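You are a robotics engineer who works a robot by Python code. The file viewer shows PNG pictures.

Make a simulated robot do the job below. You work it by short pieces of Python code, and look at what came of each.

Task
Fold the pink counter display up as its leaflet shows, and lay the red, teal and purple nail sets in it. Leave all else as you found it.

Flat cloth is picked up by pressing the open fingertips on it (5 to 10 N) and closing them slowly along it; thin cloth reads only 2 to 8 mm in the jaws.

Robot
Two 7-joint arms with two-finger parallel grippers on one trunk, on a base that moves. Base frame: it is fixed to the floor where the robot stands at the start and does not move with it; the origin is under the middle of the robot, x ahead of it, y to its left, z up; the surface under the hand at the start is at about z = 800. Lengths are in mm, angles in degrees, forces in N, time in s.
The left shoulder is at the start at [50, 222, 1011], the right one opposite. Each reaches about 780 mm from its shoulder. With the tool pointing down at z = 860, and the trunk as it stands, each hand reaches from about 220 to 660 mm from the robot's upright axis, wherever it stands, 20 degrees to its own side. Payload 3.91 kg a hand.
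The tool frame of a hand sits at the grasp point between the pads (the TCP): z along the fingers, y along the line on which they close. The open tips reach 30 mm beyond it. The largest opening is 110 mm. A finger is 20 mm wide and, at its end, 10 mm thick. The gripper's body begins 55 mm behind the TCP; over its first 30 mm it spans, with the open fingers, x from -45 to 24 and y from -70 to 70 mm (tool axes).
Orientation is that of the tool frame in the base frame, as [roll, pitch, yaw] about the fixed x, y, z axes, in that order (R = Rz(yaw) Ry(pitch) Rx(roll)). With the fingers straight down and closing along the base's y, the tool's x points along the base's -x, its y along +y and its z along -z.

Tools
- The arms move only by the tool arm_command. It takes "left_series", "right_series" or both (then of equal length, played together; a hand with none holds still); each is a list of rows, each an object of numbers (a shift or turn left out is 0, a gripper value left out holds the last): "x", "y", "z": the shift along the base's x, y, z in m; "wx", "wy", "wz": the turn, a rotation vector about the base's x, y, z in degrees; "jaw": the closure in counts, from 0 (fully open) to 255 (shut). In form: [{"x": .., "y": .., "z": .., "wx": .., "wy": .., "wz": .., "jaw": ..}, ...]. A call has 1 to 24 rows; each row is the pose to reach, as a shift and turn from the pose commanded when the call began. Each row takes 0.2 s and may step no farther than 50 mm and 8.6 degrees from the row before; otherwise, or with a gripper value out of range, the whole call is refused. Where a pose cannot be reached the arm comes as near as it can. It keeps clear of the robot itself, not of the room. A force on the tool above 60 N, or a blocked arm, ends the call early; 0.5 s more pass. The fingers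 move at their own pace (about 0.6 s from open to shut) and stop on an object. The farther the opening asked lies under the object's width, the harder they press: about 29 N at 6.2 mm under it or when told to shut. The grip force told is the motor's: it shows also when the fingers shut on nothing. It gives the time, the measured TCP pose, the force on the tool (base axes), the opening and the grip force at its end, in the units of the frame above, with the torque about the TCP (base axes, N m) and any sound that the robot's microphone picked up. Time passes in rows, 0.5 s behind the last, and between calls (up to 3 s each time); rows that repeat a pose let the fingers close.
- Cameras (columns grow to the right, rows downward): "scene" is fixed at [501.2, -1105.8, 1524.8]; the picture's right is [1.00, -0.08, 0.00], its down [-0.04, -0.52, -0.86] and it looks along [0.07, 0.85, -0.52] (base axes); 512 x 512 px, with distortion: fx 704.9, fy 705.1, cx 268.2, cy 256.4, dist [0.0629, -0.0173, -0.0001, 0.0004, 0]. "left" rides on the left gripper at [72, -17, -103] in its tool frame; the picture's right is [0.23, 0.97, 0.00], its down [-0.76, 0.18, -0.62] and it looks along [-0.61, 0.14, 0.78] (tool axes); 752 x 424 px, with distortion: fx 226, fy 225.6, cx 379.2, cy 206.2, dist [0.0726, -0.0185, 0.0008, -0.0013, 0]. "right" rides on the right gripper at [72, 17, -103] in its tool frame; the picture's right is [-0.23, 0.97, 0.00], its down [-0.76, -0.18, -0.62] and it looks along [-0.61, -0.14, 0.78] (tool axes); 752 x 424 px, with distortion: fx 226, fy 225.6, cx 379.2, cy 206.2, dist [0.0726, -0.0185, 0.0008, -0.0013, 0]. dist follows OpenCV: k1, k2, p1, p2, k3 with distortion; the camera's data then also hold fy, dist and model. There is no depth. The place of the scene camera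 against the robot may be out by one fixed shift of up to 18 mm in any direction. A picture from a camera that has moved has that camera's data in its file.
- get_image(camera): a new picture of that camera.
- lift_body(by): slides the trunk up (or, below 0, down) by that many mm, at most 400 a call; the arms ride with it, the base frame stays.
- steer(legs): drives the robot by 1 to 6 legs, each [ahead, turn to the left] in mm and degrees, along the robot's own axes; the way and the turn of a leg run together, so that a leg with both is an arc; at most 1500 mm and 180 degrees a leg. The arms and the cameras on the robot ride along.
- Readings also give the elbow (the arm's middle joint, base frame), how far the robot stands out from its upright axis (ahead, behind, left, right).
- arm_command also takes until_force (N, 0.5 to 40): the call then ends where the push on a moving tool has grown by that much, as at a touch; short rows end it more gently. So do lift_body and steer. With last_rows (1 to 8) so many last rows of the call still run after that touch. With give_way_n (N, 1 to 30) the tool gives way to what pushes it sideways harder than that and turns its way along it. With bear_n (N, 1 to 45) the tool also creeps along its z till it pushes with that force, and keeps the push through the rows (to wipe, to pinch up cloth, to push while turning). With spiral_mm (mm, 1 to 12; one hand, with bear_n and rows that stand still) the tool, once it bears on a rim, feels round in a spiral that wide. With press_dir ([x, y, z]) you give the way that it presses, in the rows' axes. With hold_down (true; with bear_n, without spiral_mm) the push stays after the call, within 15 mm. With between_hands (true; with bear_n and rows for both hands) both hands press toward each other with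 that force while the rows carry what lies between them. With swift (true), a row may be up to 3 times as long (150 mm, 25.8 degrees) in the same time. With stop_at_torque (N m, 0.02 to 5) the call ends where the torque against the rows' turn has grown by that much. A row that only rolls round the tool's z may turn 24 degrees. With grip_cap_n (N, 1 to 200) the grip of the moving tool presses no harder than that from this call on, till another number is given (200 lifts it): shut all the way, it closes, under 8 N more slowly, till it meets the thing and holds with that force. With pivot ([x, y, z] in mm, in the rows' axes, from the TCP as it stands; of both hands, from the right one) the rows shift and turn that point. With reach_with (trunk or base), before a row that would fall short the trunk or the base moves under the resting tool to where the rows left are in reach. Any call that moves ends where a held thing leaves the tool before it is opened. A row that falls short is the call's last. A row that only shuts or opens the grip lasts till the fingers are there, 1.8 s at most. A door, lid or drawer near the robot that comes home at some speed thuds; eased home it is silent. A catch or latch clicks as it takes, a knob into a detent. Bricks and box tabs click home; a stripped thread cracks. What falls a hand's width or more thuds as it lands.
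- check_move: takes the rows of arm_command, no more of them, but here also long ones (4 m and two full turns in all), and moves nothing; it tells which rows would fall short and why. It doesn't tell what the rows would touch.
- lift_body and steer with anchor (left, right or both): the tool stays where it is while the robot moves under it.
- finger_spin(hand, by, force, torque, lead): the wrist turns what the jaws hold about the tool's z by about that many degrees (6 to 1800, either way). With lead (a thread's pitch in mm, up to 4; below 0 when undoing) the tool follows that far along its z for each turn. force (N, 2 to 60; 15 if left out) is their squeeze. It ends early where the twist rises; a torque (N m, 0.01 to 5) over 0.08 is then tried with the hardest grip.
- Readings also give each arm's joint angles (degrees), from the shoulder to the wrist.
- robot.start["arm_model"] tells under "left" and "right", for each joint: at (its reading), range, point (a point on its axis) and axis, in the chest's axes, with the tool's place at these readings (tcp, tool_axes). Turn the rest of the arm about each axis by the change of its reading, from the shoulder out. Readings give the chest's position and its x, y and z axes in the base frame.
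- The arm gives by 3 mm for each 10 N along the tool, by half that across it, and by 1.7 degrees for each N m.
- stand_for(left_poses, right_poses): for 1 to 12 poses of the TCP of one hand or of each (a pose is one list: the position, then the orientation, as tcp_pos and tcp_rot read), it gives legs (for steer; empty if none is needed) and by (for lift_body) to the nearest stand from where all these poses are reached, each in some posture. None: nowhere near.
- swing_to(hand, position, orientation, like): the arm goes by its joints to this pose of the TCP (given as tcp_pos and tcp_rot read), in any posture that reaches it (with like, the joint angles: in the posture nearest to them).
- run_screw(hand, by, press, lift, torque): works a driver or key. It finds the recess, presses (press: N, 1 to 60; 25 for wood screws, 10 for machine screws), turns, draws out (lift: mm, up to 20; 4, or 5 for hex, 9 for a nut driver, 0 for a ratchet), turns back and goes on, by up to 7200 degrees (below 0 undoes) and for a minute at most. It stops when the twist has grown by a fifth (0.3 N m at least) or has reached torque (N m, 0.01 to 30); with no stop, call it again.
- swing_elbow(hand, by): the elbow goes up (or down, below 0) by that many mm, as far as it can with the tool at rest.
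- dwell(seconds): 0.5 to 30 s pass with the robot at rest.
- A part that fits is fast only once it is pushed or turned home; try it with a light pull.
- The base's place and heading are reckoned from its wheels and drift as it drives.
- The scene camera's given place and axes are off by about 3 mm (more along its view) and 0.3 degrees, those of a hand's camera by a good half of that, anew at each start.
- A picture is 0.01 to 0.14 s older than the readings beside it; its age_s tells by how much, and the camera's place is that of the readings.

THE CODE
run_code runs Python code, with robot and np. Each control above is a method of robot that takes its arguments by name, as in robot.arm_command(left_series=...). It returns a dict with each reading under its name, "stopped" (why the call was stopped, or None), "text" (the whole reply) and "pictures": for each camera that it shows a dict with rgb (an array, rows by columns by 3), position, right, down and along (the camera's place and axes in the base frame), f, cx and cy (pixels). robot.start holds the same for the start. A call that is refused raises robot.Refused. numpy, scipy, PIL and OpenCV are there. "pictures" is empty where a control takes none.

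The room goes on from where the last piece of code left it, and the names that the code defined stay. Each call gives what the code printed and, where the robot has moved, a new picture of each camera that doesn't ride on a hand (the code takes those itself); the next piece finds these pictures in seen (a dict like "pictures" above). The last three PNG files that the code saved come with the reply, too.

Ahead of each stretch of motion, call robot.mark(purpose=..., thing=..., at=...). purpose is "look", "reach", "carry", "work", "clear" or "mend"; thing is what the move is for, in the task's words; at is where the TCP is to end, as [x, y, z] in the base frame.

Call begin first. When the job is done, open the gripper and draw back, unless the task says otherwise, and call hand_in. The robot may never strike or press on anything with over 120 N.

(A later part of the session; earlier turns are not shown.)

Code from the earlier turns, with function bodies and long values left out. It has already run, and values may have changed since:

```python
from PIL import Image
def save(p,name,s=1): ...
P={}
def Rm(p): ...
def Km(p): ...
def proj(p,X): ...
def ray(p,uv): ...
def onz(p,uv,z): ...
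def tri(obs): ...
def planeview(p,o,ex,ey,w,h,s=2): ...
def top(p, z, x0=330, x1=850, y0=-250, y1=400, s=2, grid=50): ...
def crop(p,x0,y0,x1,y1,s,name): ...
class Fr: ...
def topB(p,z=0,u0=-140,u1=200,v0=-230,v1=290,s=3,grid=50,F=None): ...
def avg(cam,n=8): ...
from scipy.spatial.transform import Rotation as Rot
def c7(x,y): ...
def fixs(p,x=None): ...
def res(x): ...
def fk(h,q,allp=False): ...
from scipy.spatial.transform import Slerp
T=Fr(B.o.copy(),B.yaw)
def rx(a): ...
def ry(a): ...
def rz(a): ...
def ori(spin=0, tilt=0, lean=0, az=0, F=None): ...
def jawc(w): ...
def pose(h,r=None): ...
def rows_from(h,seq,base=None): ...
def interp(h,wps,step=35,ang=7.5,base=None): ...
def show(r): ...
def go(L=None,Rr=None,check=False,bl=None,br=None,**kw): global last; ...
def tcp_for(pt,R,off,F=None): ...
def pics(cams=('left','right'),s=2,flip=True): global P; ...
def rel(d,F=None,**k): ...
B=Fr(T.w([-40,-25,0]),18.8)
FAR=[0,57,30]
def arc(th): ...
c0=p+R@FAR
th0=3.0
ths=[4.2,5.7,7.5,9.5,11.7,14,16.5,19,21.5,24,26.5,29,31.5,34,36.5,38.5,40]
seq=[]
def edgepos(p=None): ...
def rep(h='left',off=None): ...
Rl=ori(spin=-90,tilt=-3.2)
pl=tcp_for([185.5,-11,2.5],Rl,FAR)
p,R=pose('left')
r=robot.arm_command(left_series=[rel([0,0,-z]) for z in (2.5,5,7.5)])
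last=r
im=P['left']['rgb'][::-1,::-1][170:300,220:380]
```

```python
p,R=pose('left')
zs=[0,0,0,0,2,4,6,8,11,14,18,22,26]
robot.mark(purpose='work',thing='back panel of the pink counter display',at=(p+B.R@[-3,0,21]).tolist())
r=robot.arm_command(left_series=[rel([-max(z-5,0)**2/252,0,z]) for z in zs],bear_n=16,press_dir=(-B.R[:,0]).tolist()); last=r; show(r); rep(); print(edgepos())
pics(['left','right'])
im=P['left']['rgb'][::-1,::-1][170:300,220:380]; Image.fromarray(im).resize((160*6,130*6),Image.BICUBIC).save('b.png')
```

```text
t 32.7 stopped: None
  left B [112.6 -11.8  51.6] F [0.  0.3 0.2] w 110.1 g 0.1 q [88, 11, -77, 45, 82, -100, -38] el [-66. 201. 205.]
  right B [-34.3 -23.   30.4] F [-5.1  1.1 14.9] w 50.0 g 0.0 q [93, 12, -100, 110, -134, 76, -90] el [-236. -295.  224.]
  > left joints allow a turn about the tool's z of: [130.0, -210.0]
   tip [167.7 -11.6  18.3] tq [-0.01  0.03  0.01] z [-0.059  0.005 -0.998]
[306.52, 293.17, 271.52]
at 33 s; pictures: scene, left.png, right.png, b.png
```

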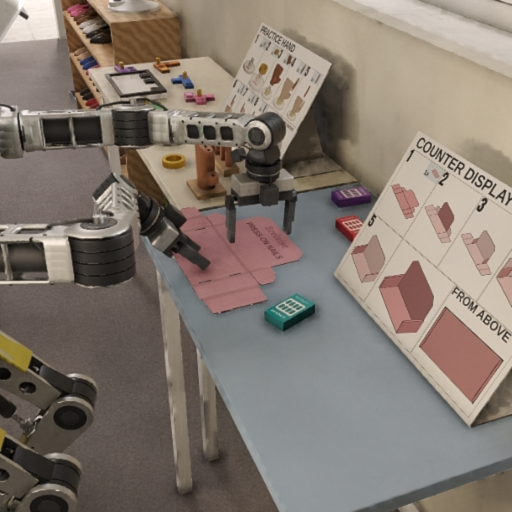

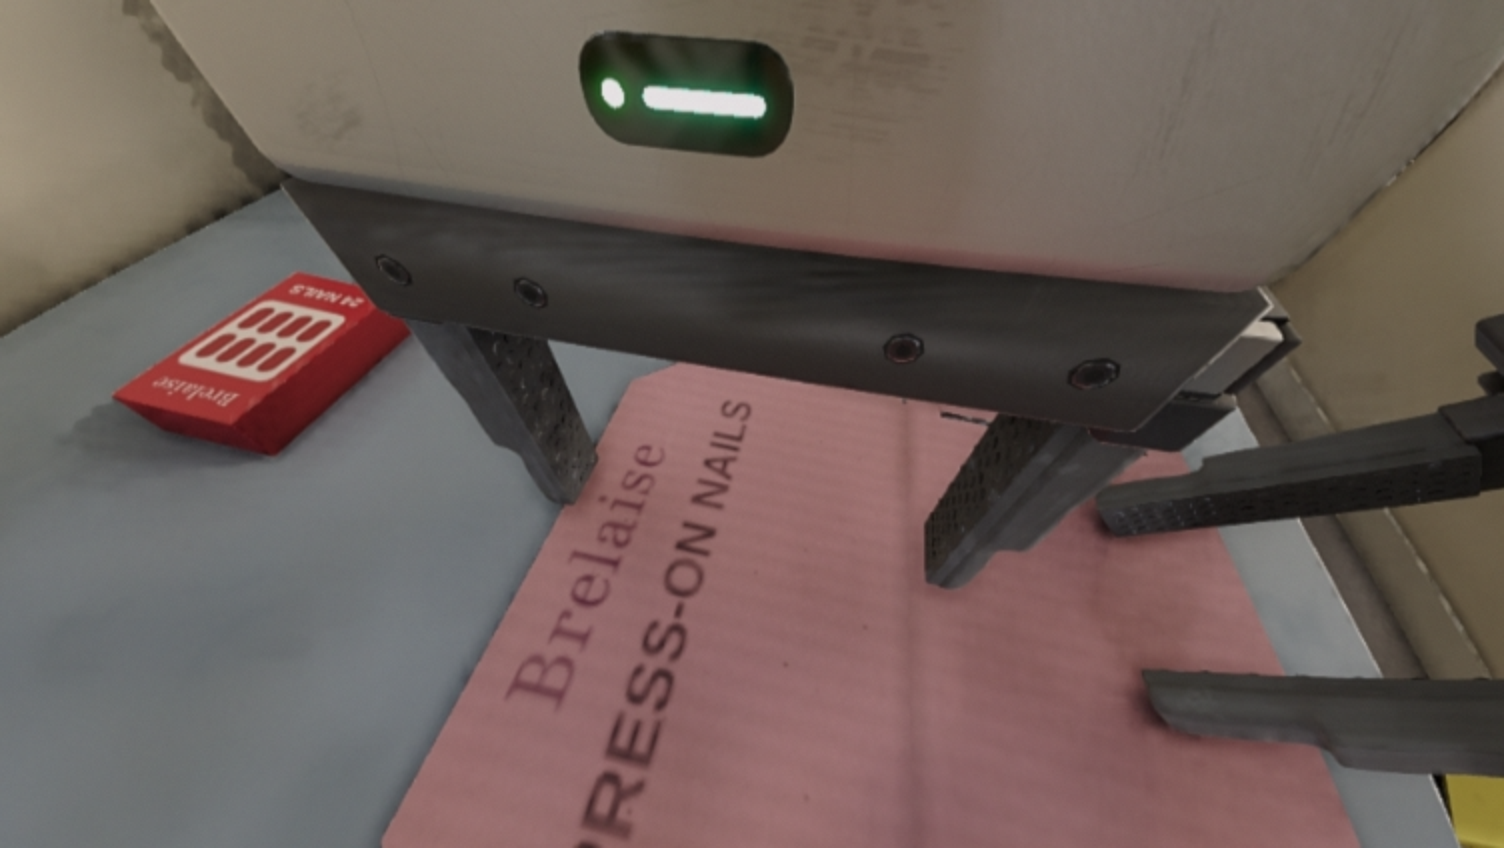

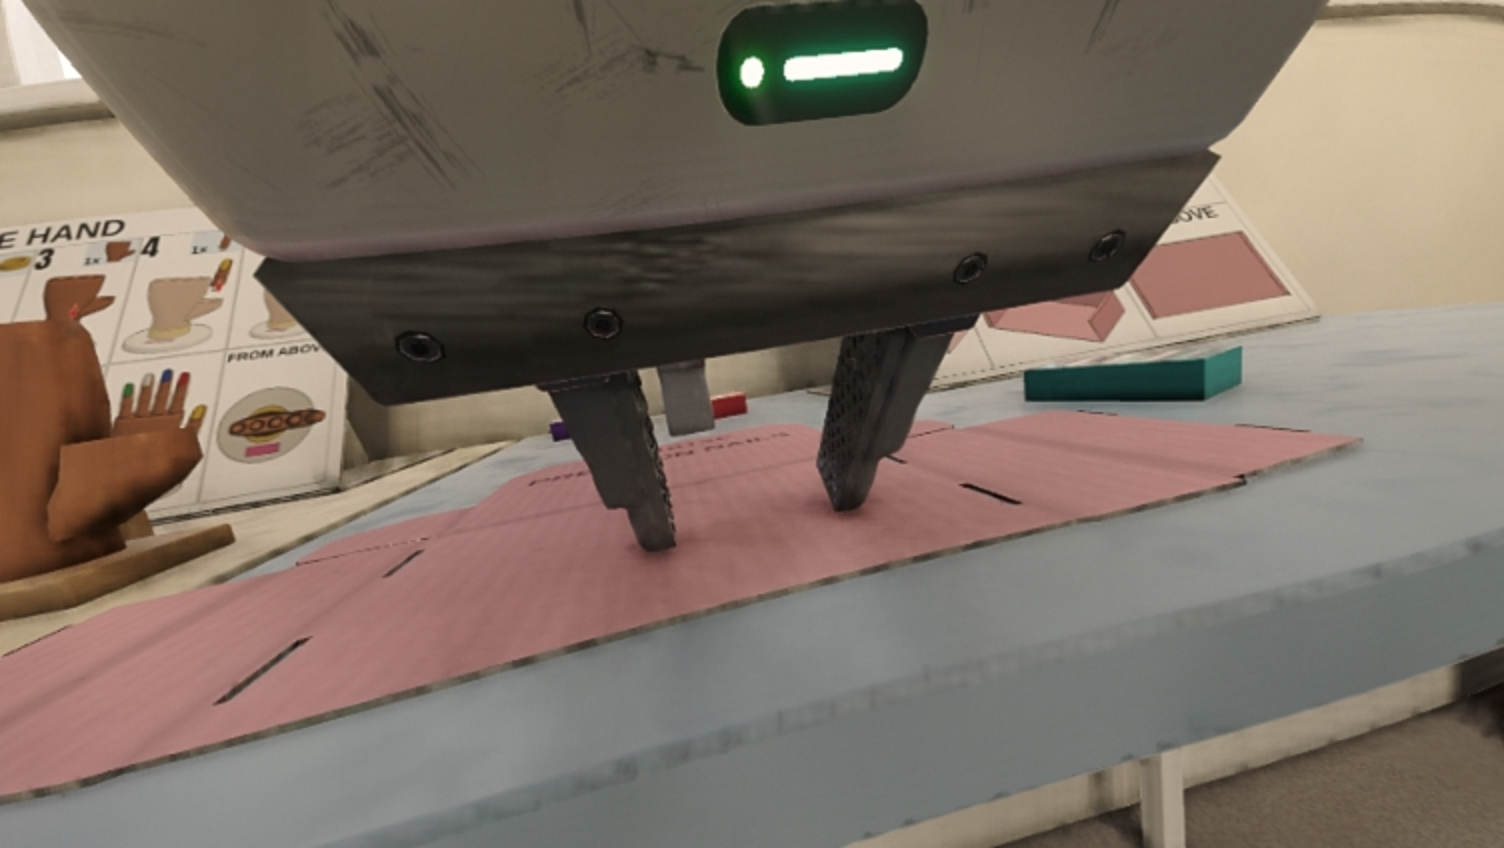

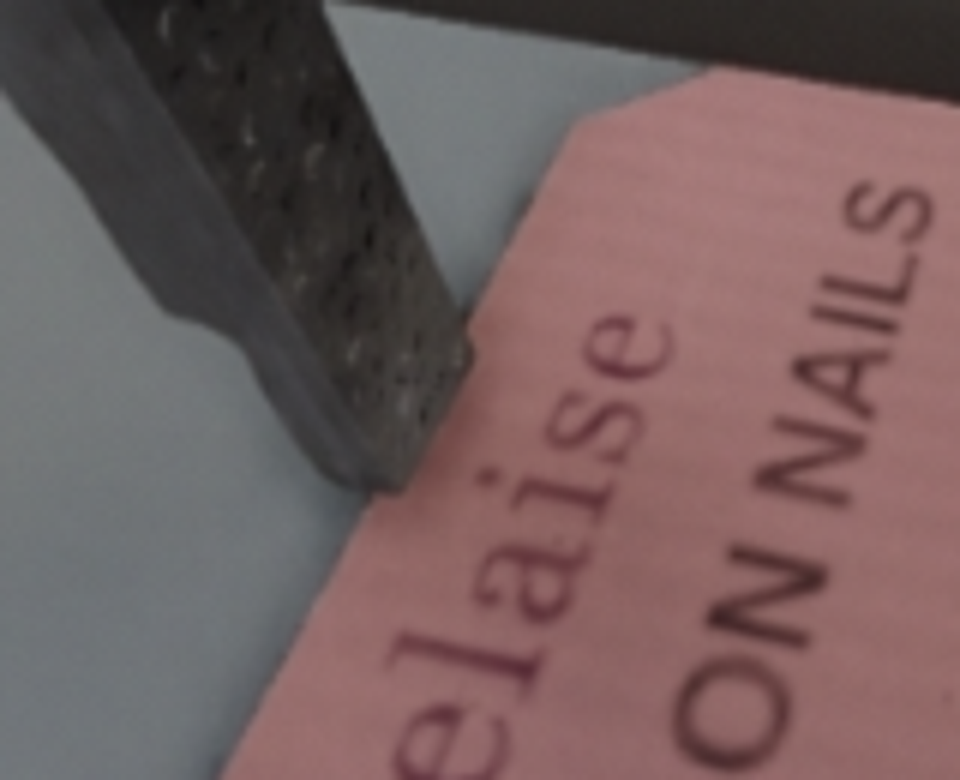

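```python
P3=dict(P)
Image.fromarray(np.vstack([topB(P['left'],2,-110,190,-220,220,3,grid=25),topB(P['right'],2,-110,70,-220,220,3,grid=25)])).save('a.png')
S=fixs(avg('scene',4))
Image.fromarray(topB(S,1.5,-120,200,-280,280,2.5,grid=25)).save('b.png')
```

```text
at 33 s; pictures: a.png, b.png
```

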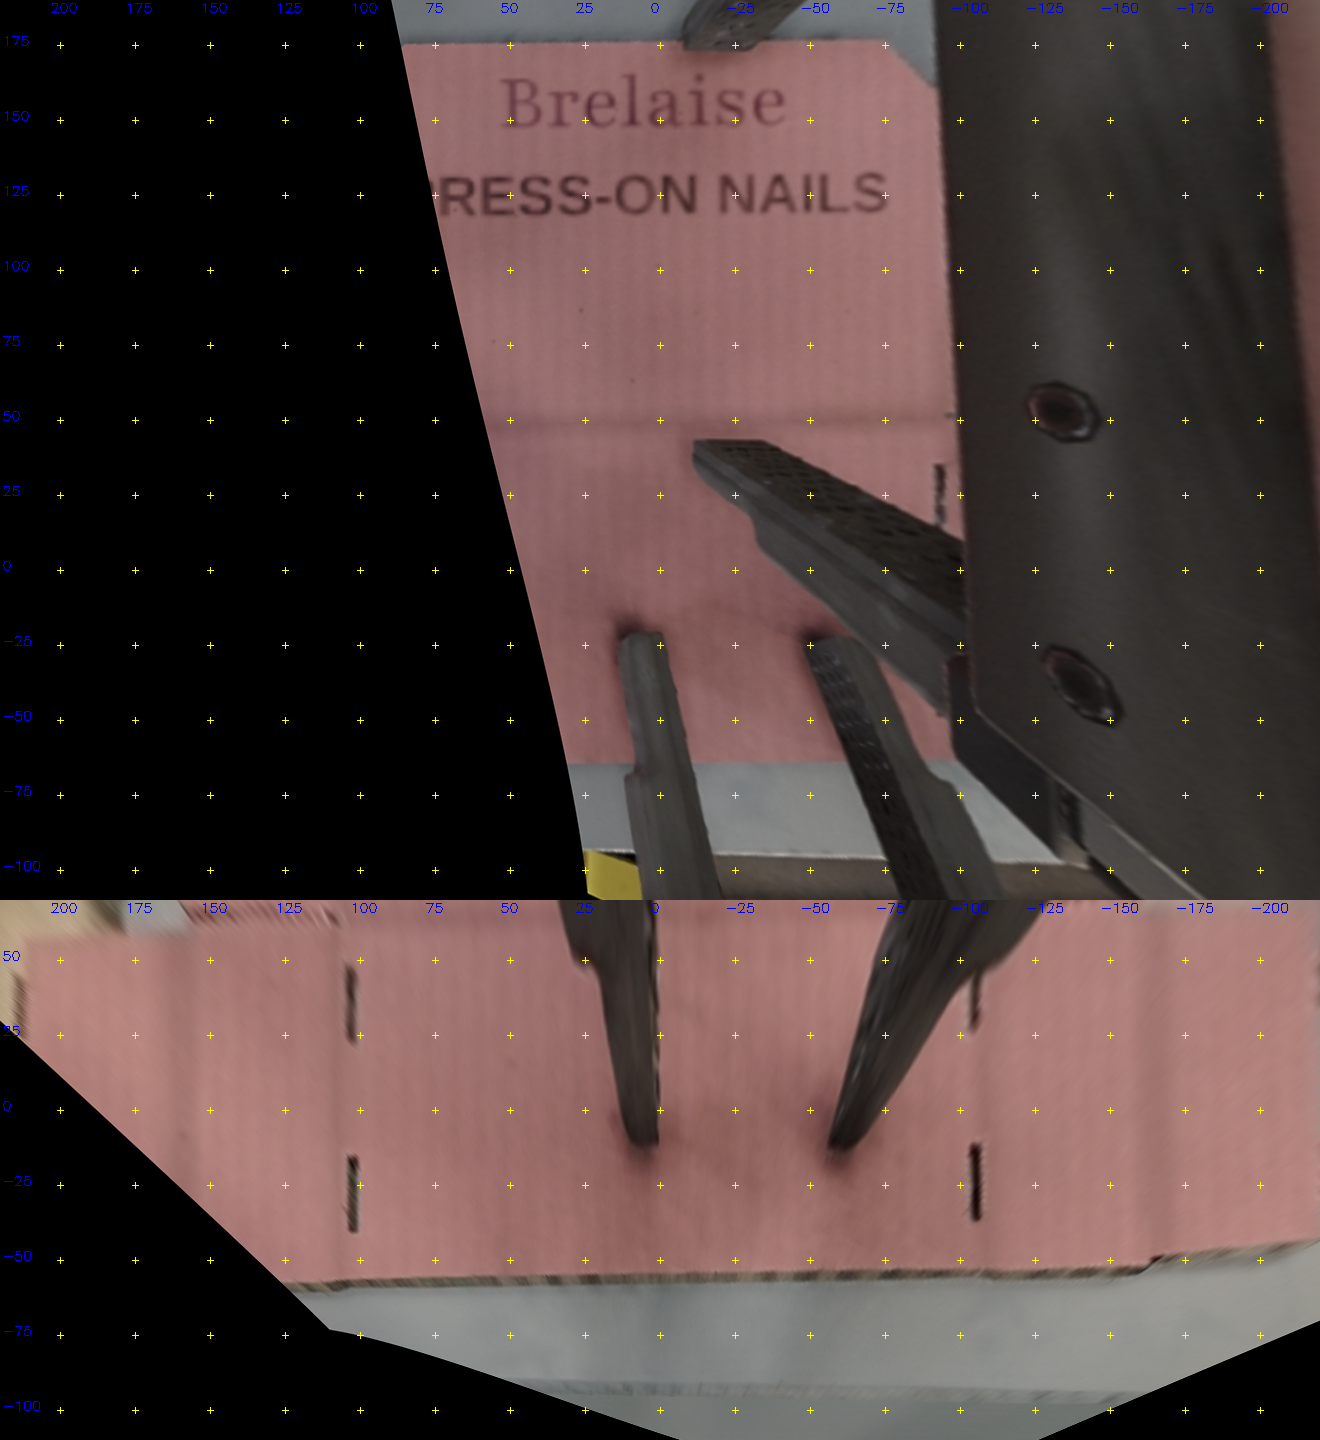

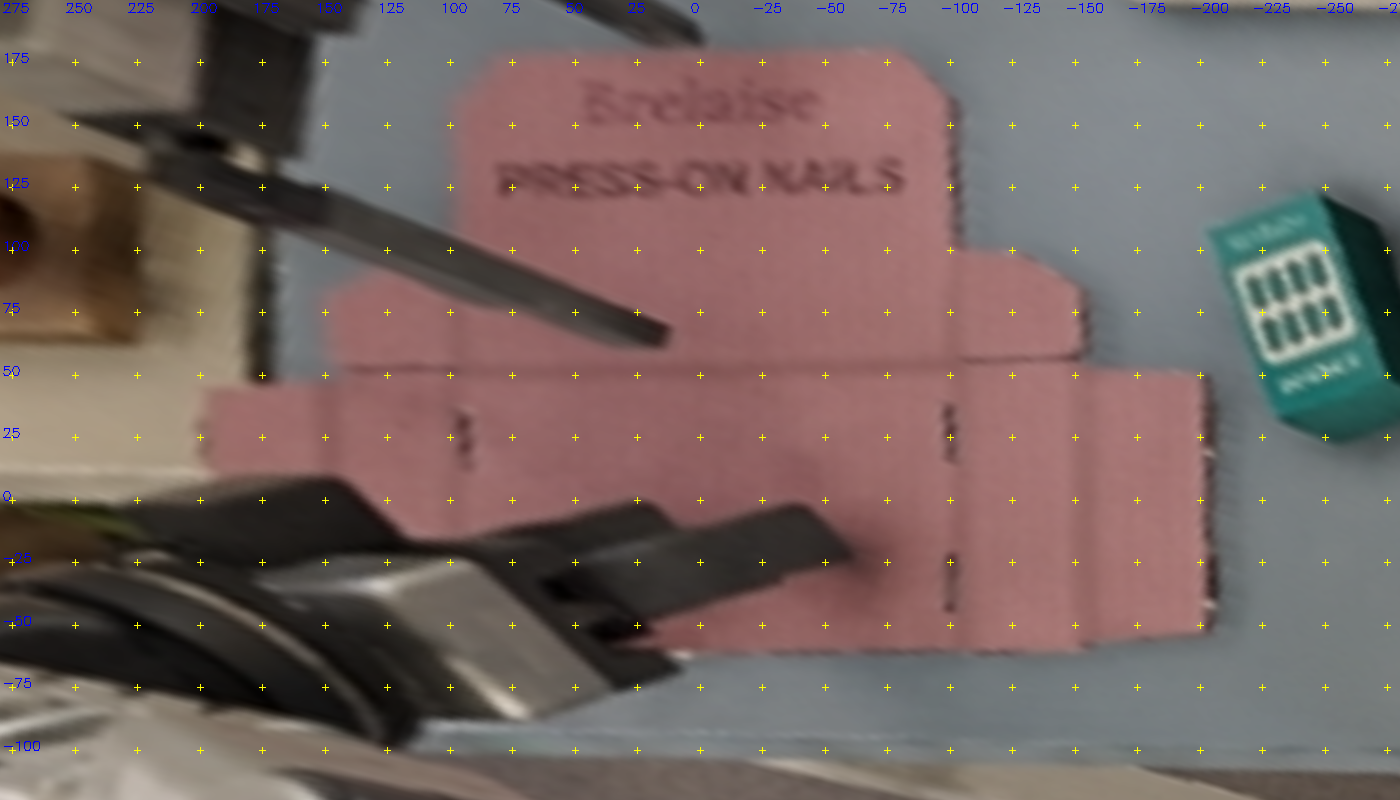

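```python
p,R=pose('right')
D=np.array([-59.5,-18,0.])
fr=[0.06,0.2,0.38,0.58,0.78,0.93,1.0]
rows=[rel(D*f,wz=-2.2*f) for f in fr]
print(robot.check_move(right_series=rows)['text'])
robot.mark(purpose='work',thing='pink counter display',at=(p+B.R@D).tolist())
r=robot.arm_command(right_series=rows,bear_n=11,press_dir=[0,0,-1],hold_down=True); last=r; show(r)
pics(['left','right'])
S=fixs(avg('scene',4))
Image.fromarray(np.vstack([topB(S,1.5,-140,140,-280,280,2.5,grid=25),topB(P['left'],2,-140,140,-280,280,2.5,grid=25)])).save('b.png')
```

```text
every row is in reach
t 34.5 stopped: None
  left B [112.7 -12.3  49.3] F [-0.7  0.4  0.1] w 110.1 g 0.0 q [88, 11, -77, 45, 82, -100, -38] el [-66. 201. 205.]
  right B [-90.2 -41.9  30. ] F [3.7 1.7 9.6] w 49.9 g 0.1 q [94, 17, -102, 124, -137, 83, -82] el [-250. -314.  222.]
  > right joints allow a turn about the tool's z of: [290.0, -140.0]
at 35 s; pictures: scene, left.png, right.png, b.png
```

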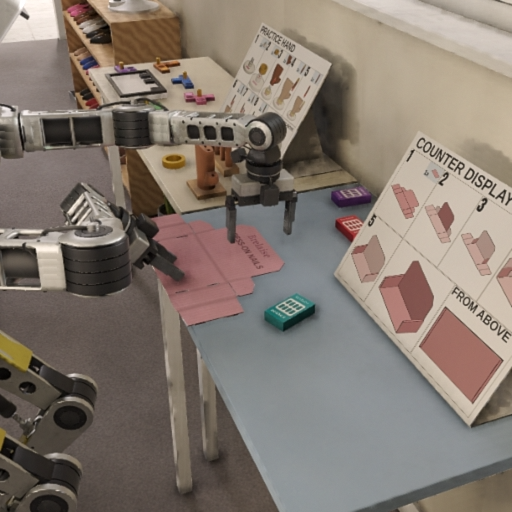

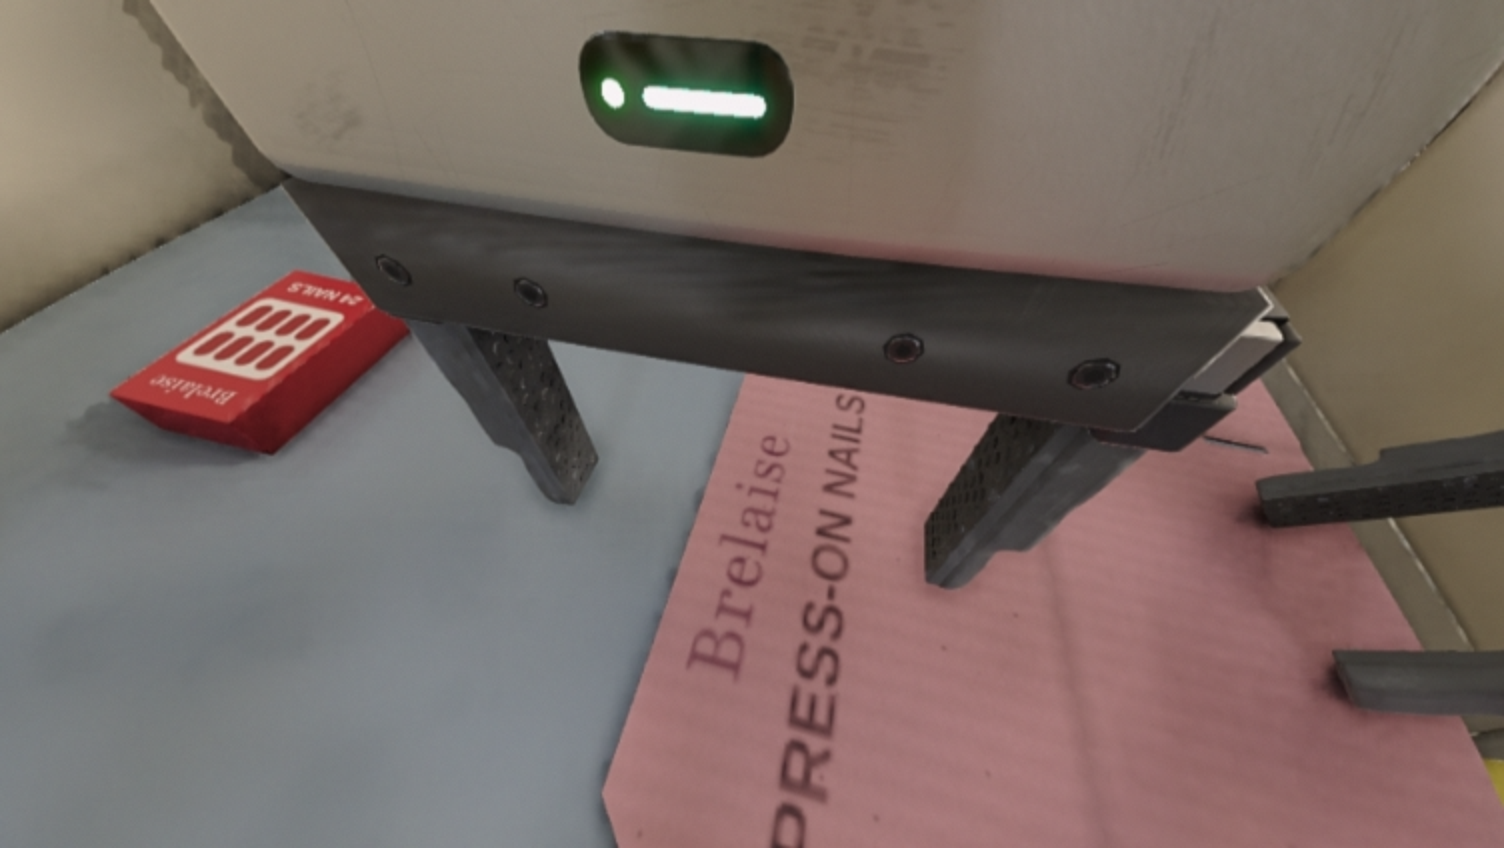

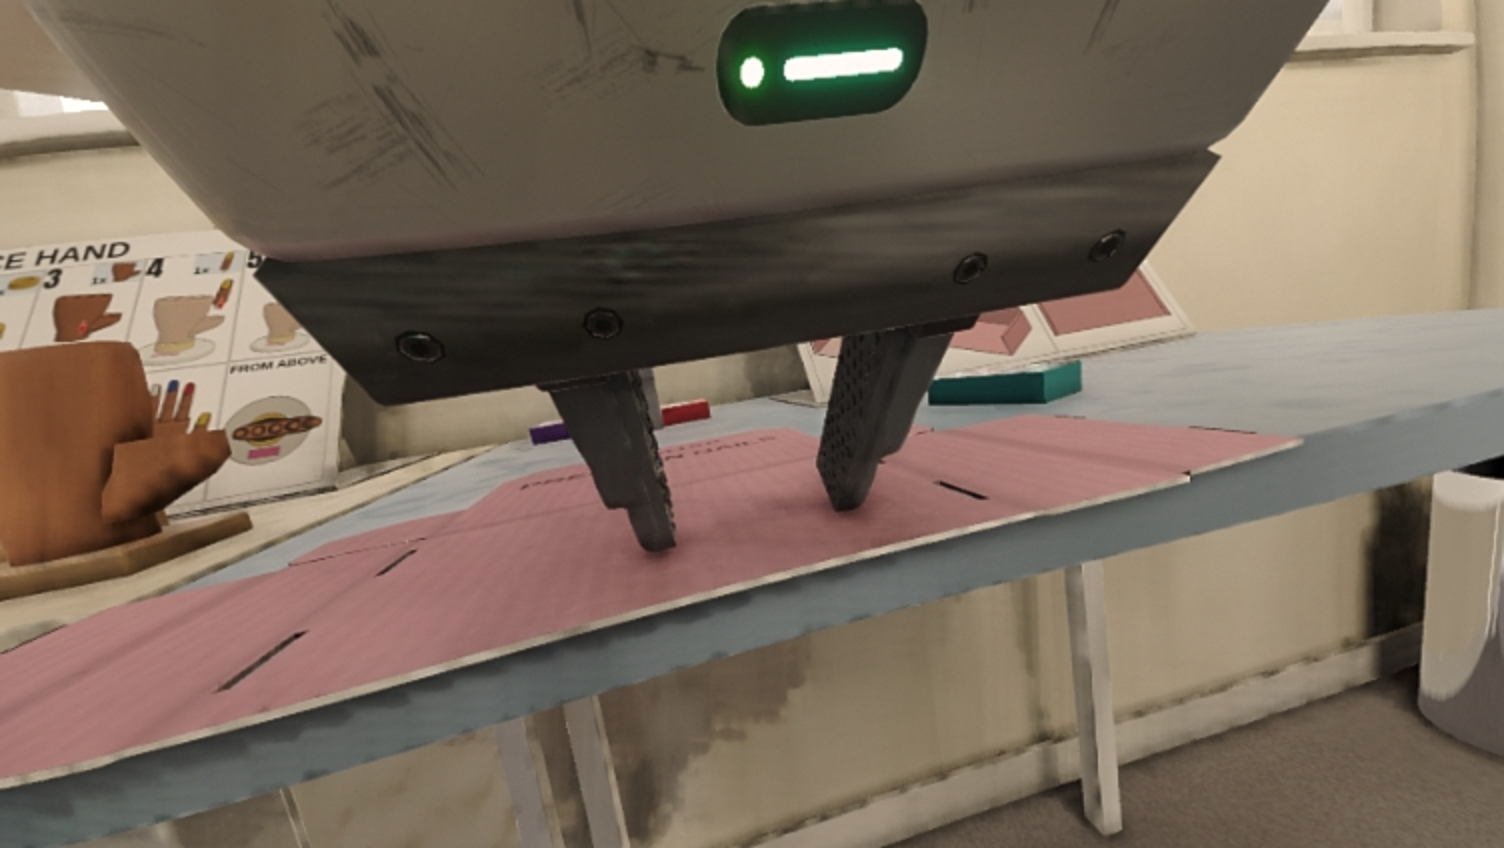

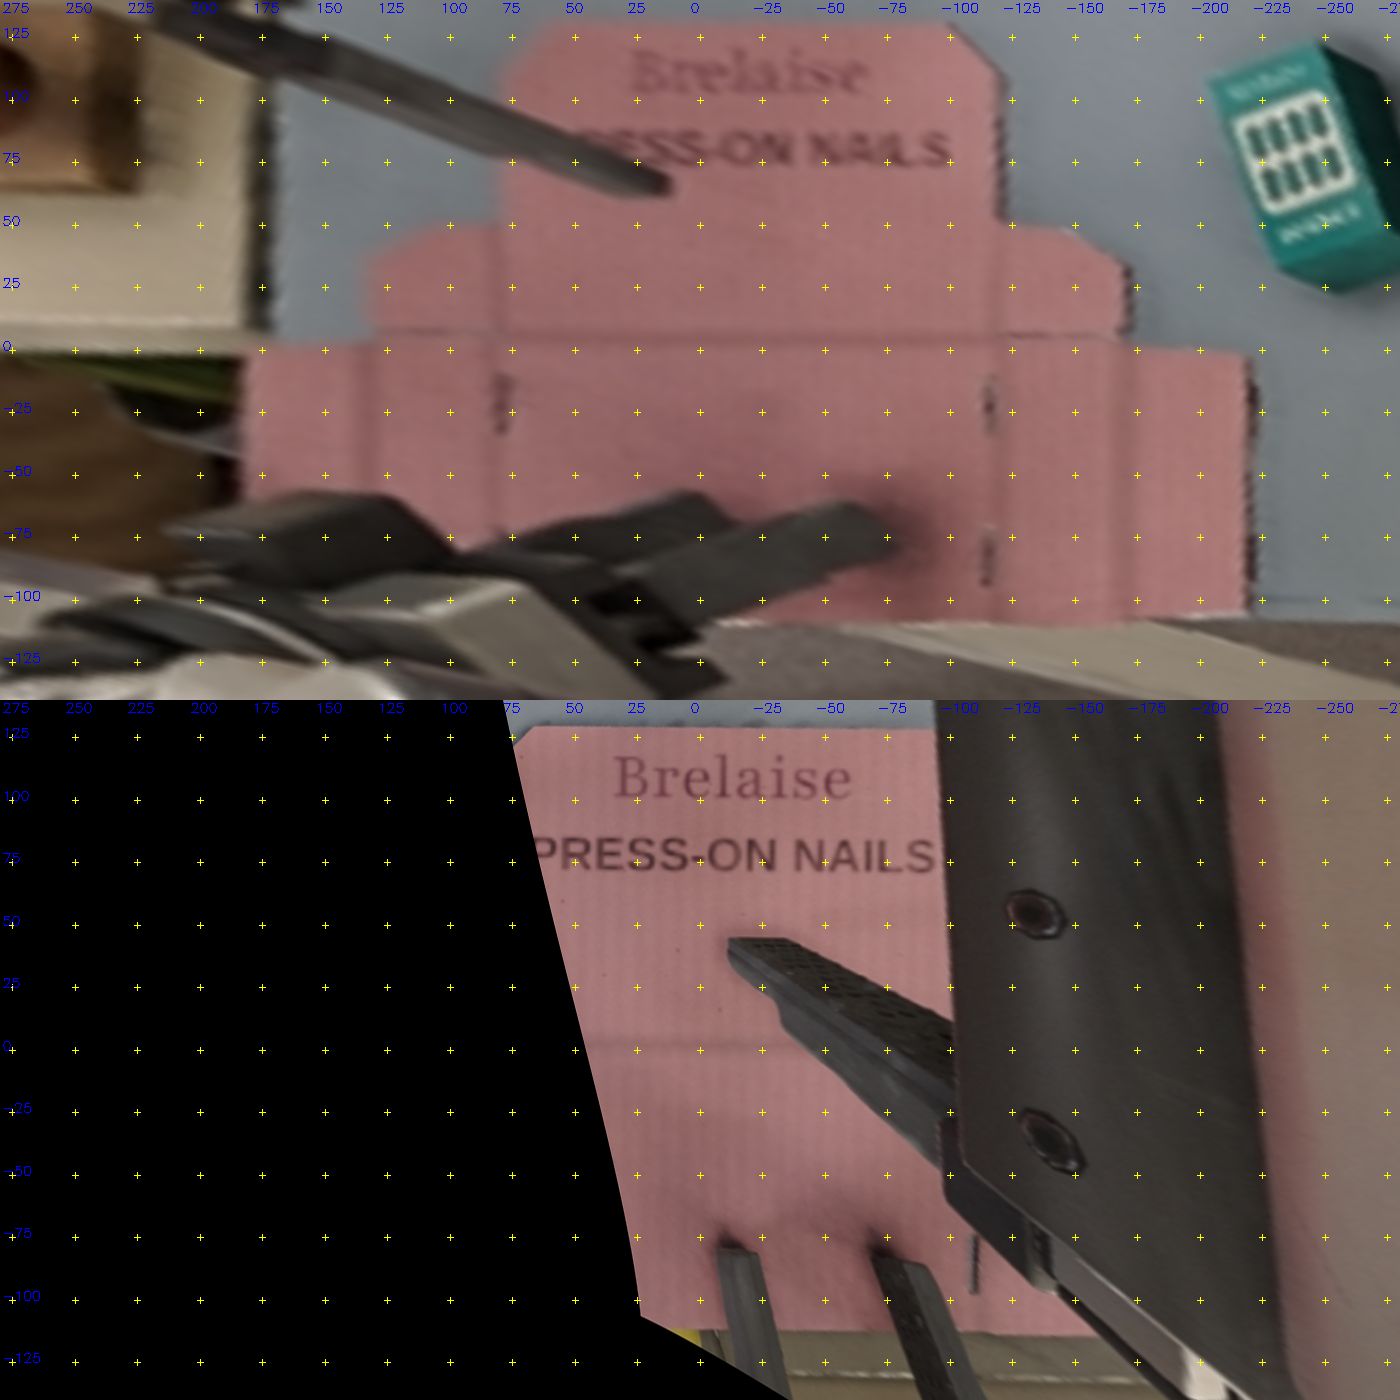

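```python
p,R=pose('right')
D=np.array([-16,0,0.])
fr=[0.12,0.35,0.62,0.87,1.0]
rows=[rel(D*f,wz=-1.6*f) for f in fr]
robot.mark(purpose='work',thing='pink counter display',at=(p+B.R@D).tolist())
r=robot.arm_command(right_series=rows,bear_n=11,press_dir=[0,0,-1],hold_down=True); last=r; show(r); rep('right',[10,0,30])
pics(['left','right'])
S=fixs(avg('scene',4))
Image.fromarray(np.vstack([topB(S,1.5,-140,140,-280,280,2.5,grid=25),topB(P['left'],2,-140,140,-280,280,2.5,grid=25)])).save('b.png')
```

```text
t 35.9 stopped: None
  left B [112.8 -12.5  49.1] F [-0.3 -0.1  0.6] w 110.1 g 0.1 q [88, 11, -77, 45, 82, -100, -38] el [-66. 201. 205.]
  right B [-105.9  -42.    29.3] F [ 4.  -1.3 10.6] w 50.0 g 0.0 q [93, 16, -102, 127, -136, 87, -78] el [-249. -316.  221.]
  > right joints allow a turn about the tool's z of: [290.0, -140.0]
   tip [-92.7 -43.2   0.6] tq [-0.02 -0.32 -0.03] z [ 0.68  -0.063 -0.73 ]
at 36 s; pictures: scene, left.png, right.png, b.png
```

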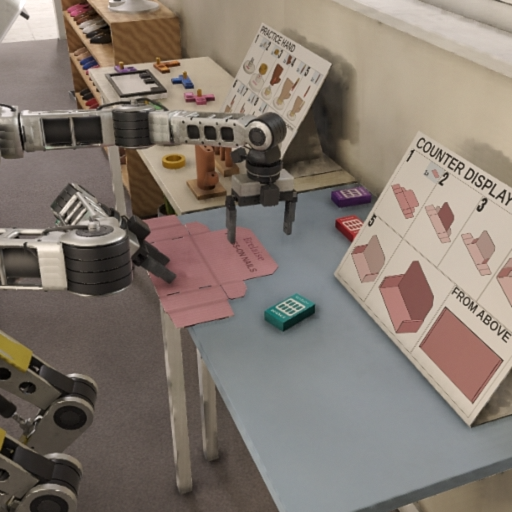

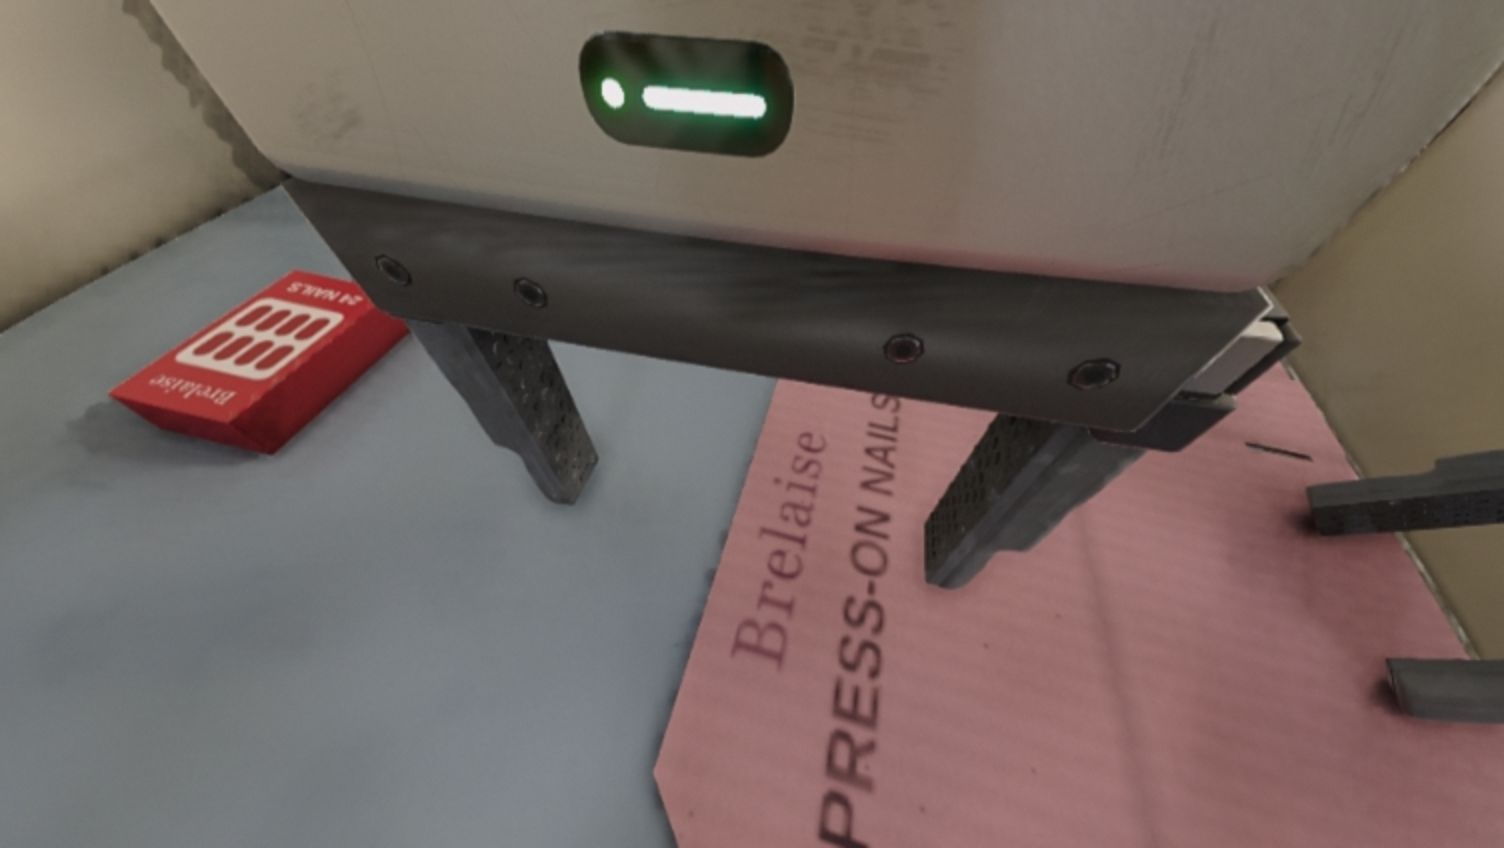

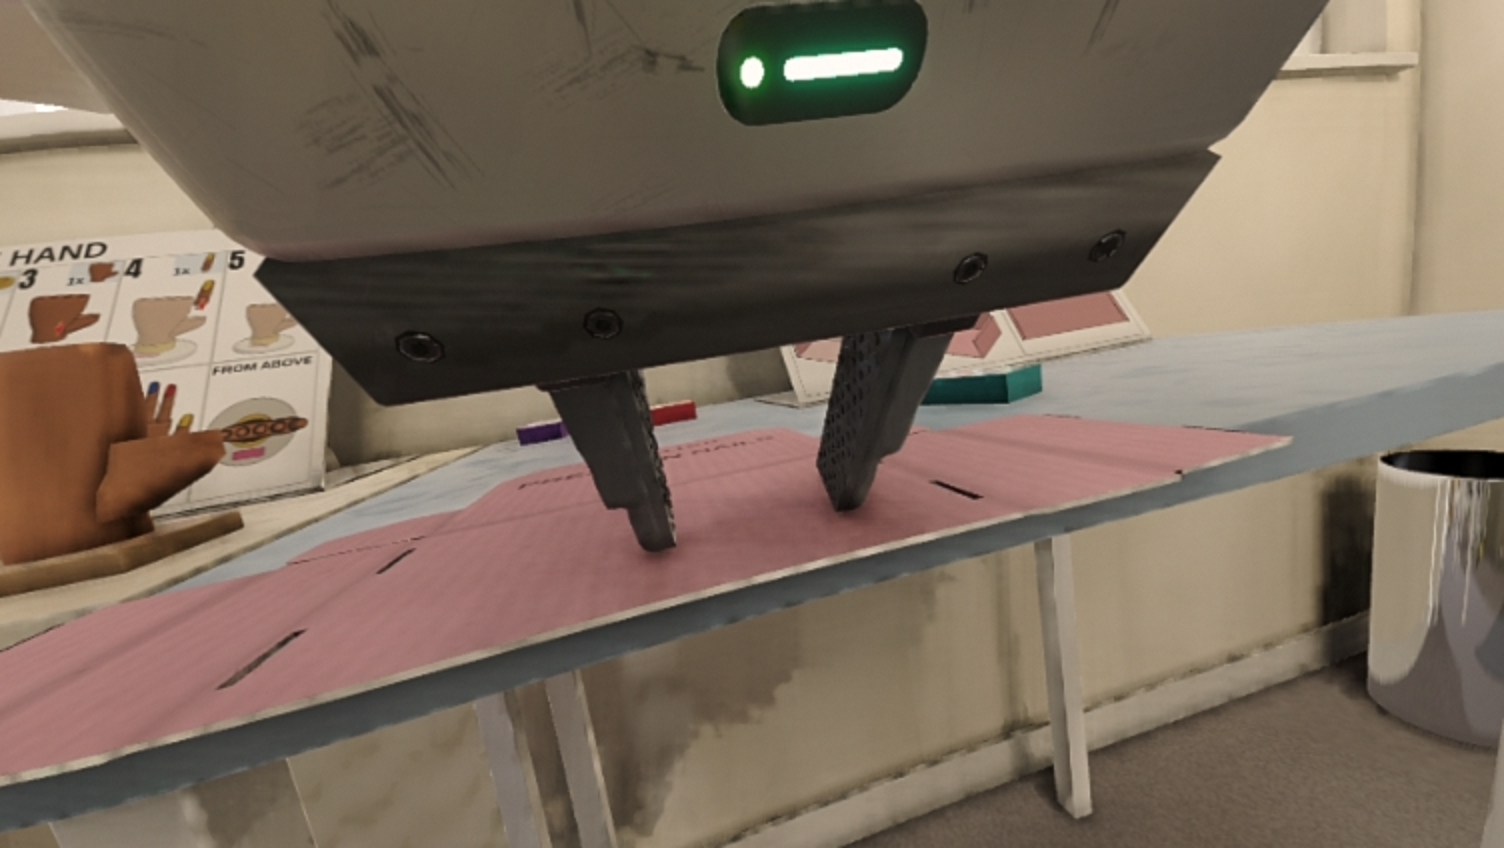

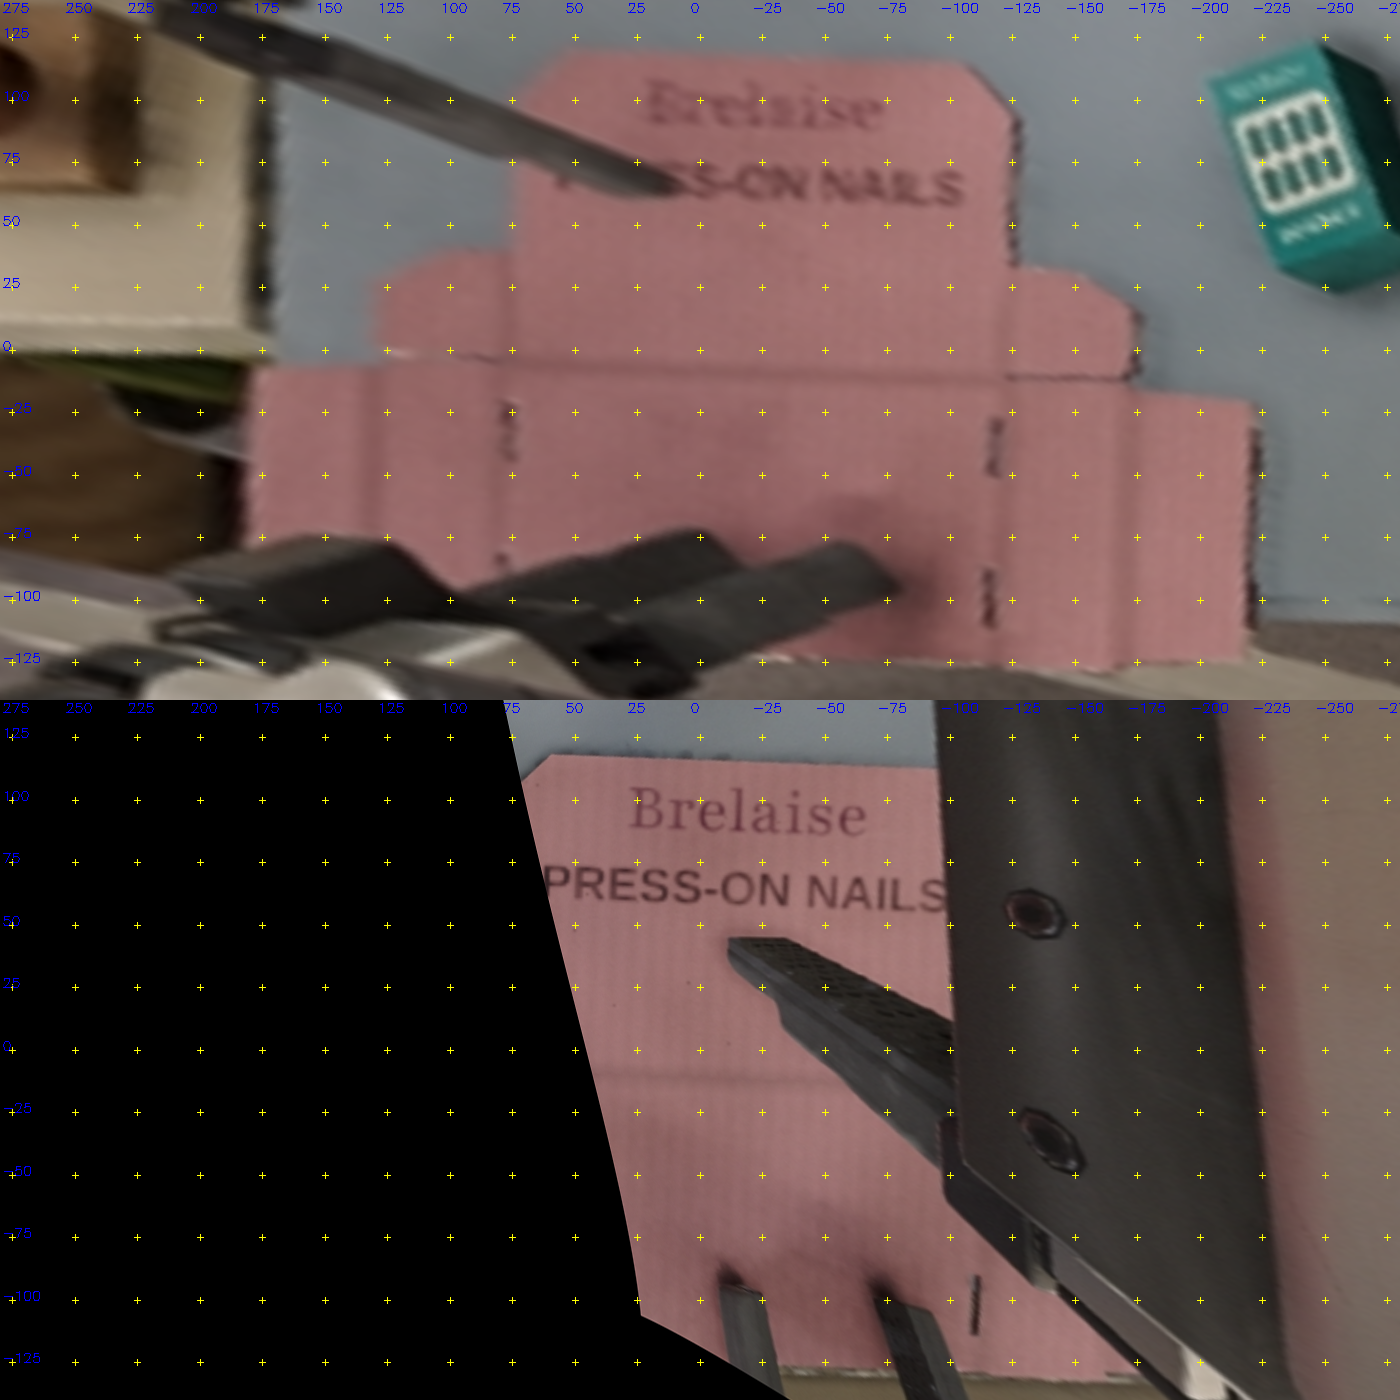

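```python
B=Fr(B.w([-67.5,-19.5,0]),16.8); print(B.o, T.l(B.o))
def boxpts(lo,hi,d=5):
    ax=[np.linspace(a,b,max(2,int(np.ceil((b-a)/d))+1)) for a,b in zip(lo,hi)]
    g=np.stack(np.meshgrid(*ax,indexing='ij'),-1)
    m=np.zeros(g.shape[:3],bool); m[[0,-1]]=1; m[:,[0,-1]]=1; m[:,:,[0,-1]]=1
    return g[m]
def gparts(h,w):
    cy=-17 if h=='left' else 17
    a=np.linspace(0,2*np.pi,24,endpoint=False)
    wr=np.array([[40*np.cos(t),40*np.sin(t),z] for t in a for z in np.arange(-230,-100,10)])
    f=np.vstack([boxpts([-10,w/2+.5,5],[10,w/2+11,30],2.5),boxpts([-10,w/2+.5,-68],[10,w/2+17,5],3)])
    return {'f+':f,'f-':f*[1,-1,1],
      'body':np.vstack([boxpts([-24,-57,-107],[24,57,-55]),boxpts([-45,-22,-112],[-24,22,-66]),wr]),
      'cam':boxpts([40,cy-24,-165],[102,cy+24,-88],7)}
def gworld(h,p,R,w): return {k:p+v@R.T for k,v in gparts(h,w).items()}
from scipy.spatial import cKDTree
palm=T.w(np.vstack([boxpts([35,208,0],[70,285,122]),boxpts([38,185,15],[68,210,70]),boxpts([12,205,0],[92,290,12]),boxpts([115,285,0],[150,450,110])]))
def clear(h,seq,obs,w0=None):
    w=w0 if w0 is not None else last[h+'_grip_width']; trees={k:cKDTree(v) for k,v in obs.items()}; res={}
    for i,(p,R,wi) in enumerate(seq):
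        if wi is not None: w=wi
        for k,v in gworld(h,p,R,w).items():
            t=T.l(v); on=t[:,0]>-139
            ds={n:tr.query(v)[0].min() for n,tr in trees.items()}
            if on.any(): ds['table']=t[on,2].min()
            for n,d in ds.items():
                if d<res.get((k,n),(1e9,))[0]: res[(k,n)]=(round(float(d),1),i)
    print({k[0]+'/'+k[1]:v for k,v in res.items() if v[0]<45})
def allpts(h,p,R,w): return np.vstack(list(gworld(h,p,R,w).values()))
Rl=ori(tilt=10,lean=55)
pl=tcp_for([145,113,14],Rl,FAR); print(B.l(pl))
p,R=pose('left')
sl=Slerp([0,1],Rot.from_matrix([R,Rl])); n=14
Lq=[(p+(pl-p)*s+[0,0,22*np.sin(np.pi*s)],sl(s).as_matrix(),None) for s in np.arange(1,n+1)/n]
HC=[10,0,30]
Rh=ori(tilt=50)
p,R=pose('right'); br=(p+B.R@[-1,0,-2.7],B.R@ry(0.5)@B.R.T@R)
Rq=interp('right',[(p+[0,0,5],R,None,2),(tcp_for([-49,-15,8],Rh,HC),Rh,None,3),(tcp_for([-49,-15,3],Rh,HC),Rh,None,2),(tcp_for([-49,-15,-0.5],Rh,HC),Rh,None,4)],base=br)
clear('left',Lq,{'palm':palm,'R':allpts('right',*Rq[-1][:2],50)})
go(Lq,Rq,check=True,br=br)
```

```text
[415.98893687  49.32529299 800.        ] [-107.07681895  -45.90933667    0.        ]
[139.79055467 104.50736165  77.63754217]
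{'f+/palm': (31.1, 13), 'f+/table': (5.6, 13), 'f-/table': (31.6, 0), 'body/palm': (16.7, 13)}
every row is in reach
at 36 s; pictures: scene
```

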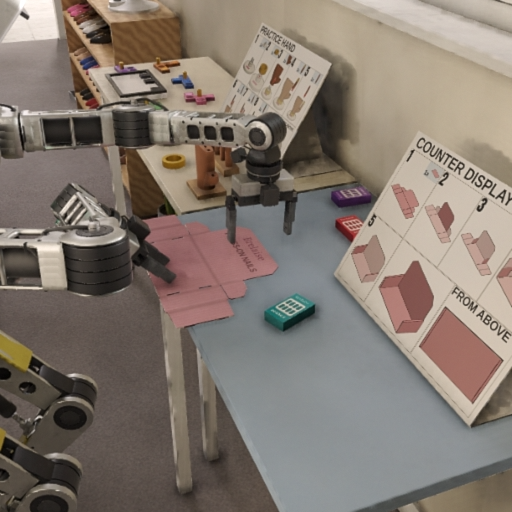

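```python
Rl=ori(tilt=14,lean=55)
pl=tcp_for([145,111,14.5],Rl,FAR)
p,R=pose('left')
sl=Slerp([0,1],Rot.from_matrix([R,Rl])); n=14
Lq=[(p+(pl-p)*s+[0,0,22*np.sin(np.pi*s)],sl(s).as_matrix(),None) for s in np.arange(1,n+1)/n]
p,R=pose('right')
Rq=interp('right',[(p+[0,0,5],R,None,3),(tcp_for([-49,-15,8],Rh,HC),Rh,None,7),(tcp_for([-49,-15,3],Rh,HC),Rh,None,4),(tcp_for([-49,-15,-0.5],Rh,HC),Rh,None,3)],base=br)
clear('left',Lq,{'palm':palm})
robot.mark(purpose='work',thing='pink counter display',at=Rq[-1][0].tolist())
go(Lq,Rq,br=br); rep(); rep('right',HC)
pics(['left','right','scene'])
```

```text
{'f+/palm': (35.2, 13), 'f+/table': (5.7, 13), 'f-/table': (31.4, 0), 'body/palm': (24.8, 13)}
t 39.6 stopped: None
  left B [138.9 101.5  79.3] F [-0.3 -0.2 -0.2] w 110.1 g 0.1 q [56, 59, -50, 103, 97, -50, 55] el [-90. 468. 129.]
  right B [-65.4 -15.3  23.6] F [-0.2 -0.   1.1] w 50.0 g 0.2 q [92, 15, -106, 134, -148, 92, -72] el [-164. -292.  218.]
  > left joints allow a turn about the tool's z of: [220.0, -120.0]
  > right joints allow a turn about the tool's z of: [270.0, -150.0]
   tip [145.9 110.5  15.9] tq [-0.03  0.02  0.  ] z [ 0.238 -0.794 -0.56 ]
   tip [-49.  -15.2  -3.5] tq [-0.   -0.04 -0.04] z [ 0.762  0.003 -0.648]
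at 40 s; pictures: scene, left.png, right.png, scene.png
```

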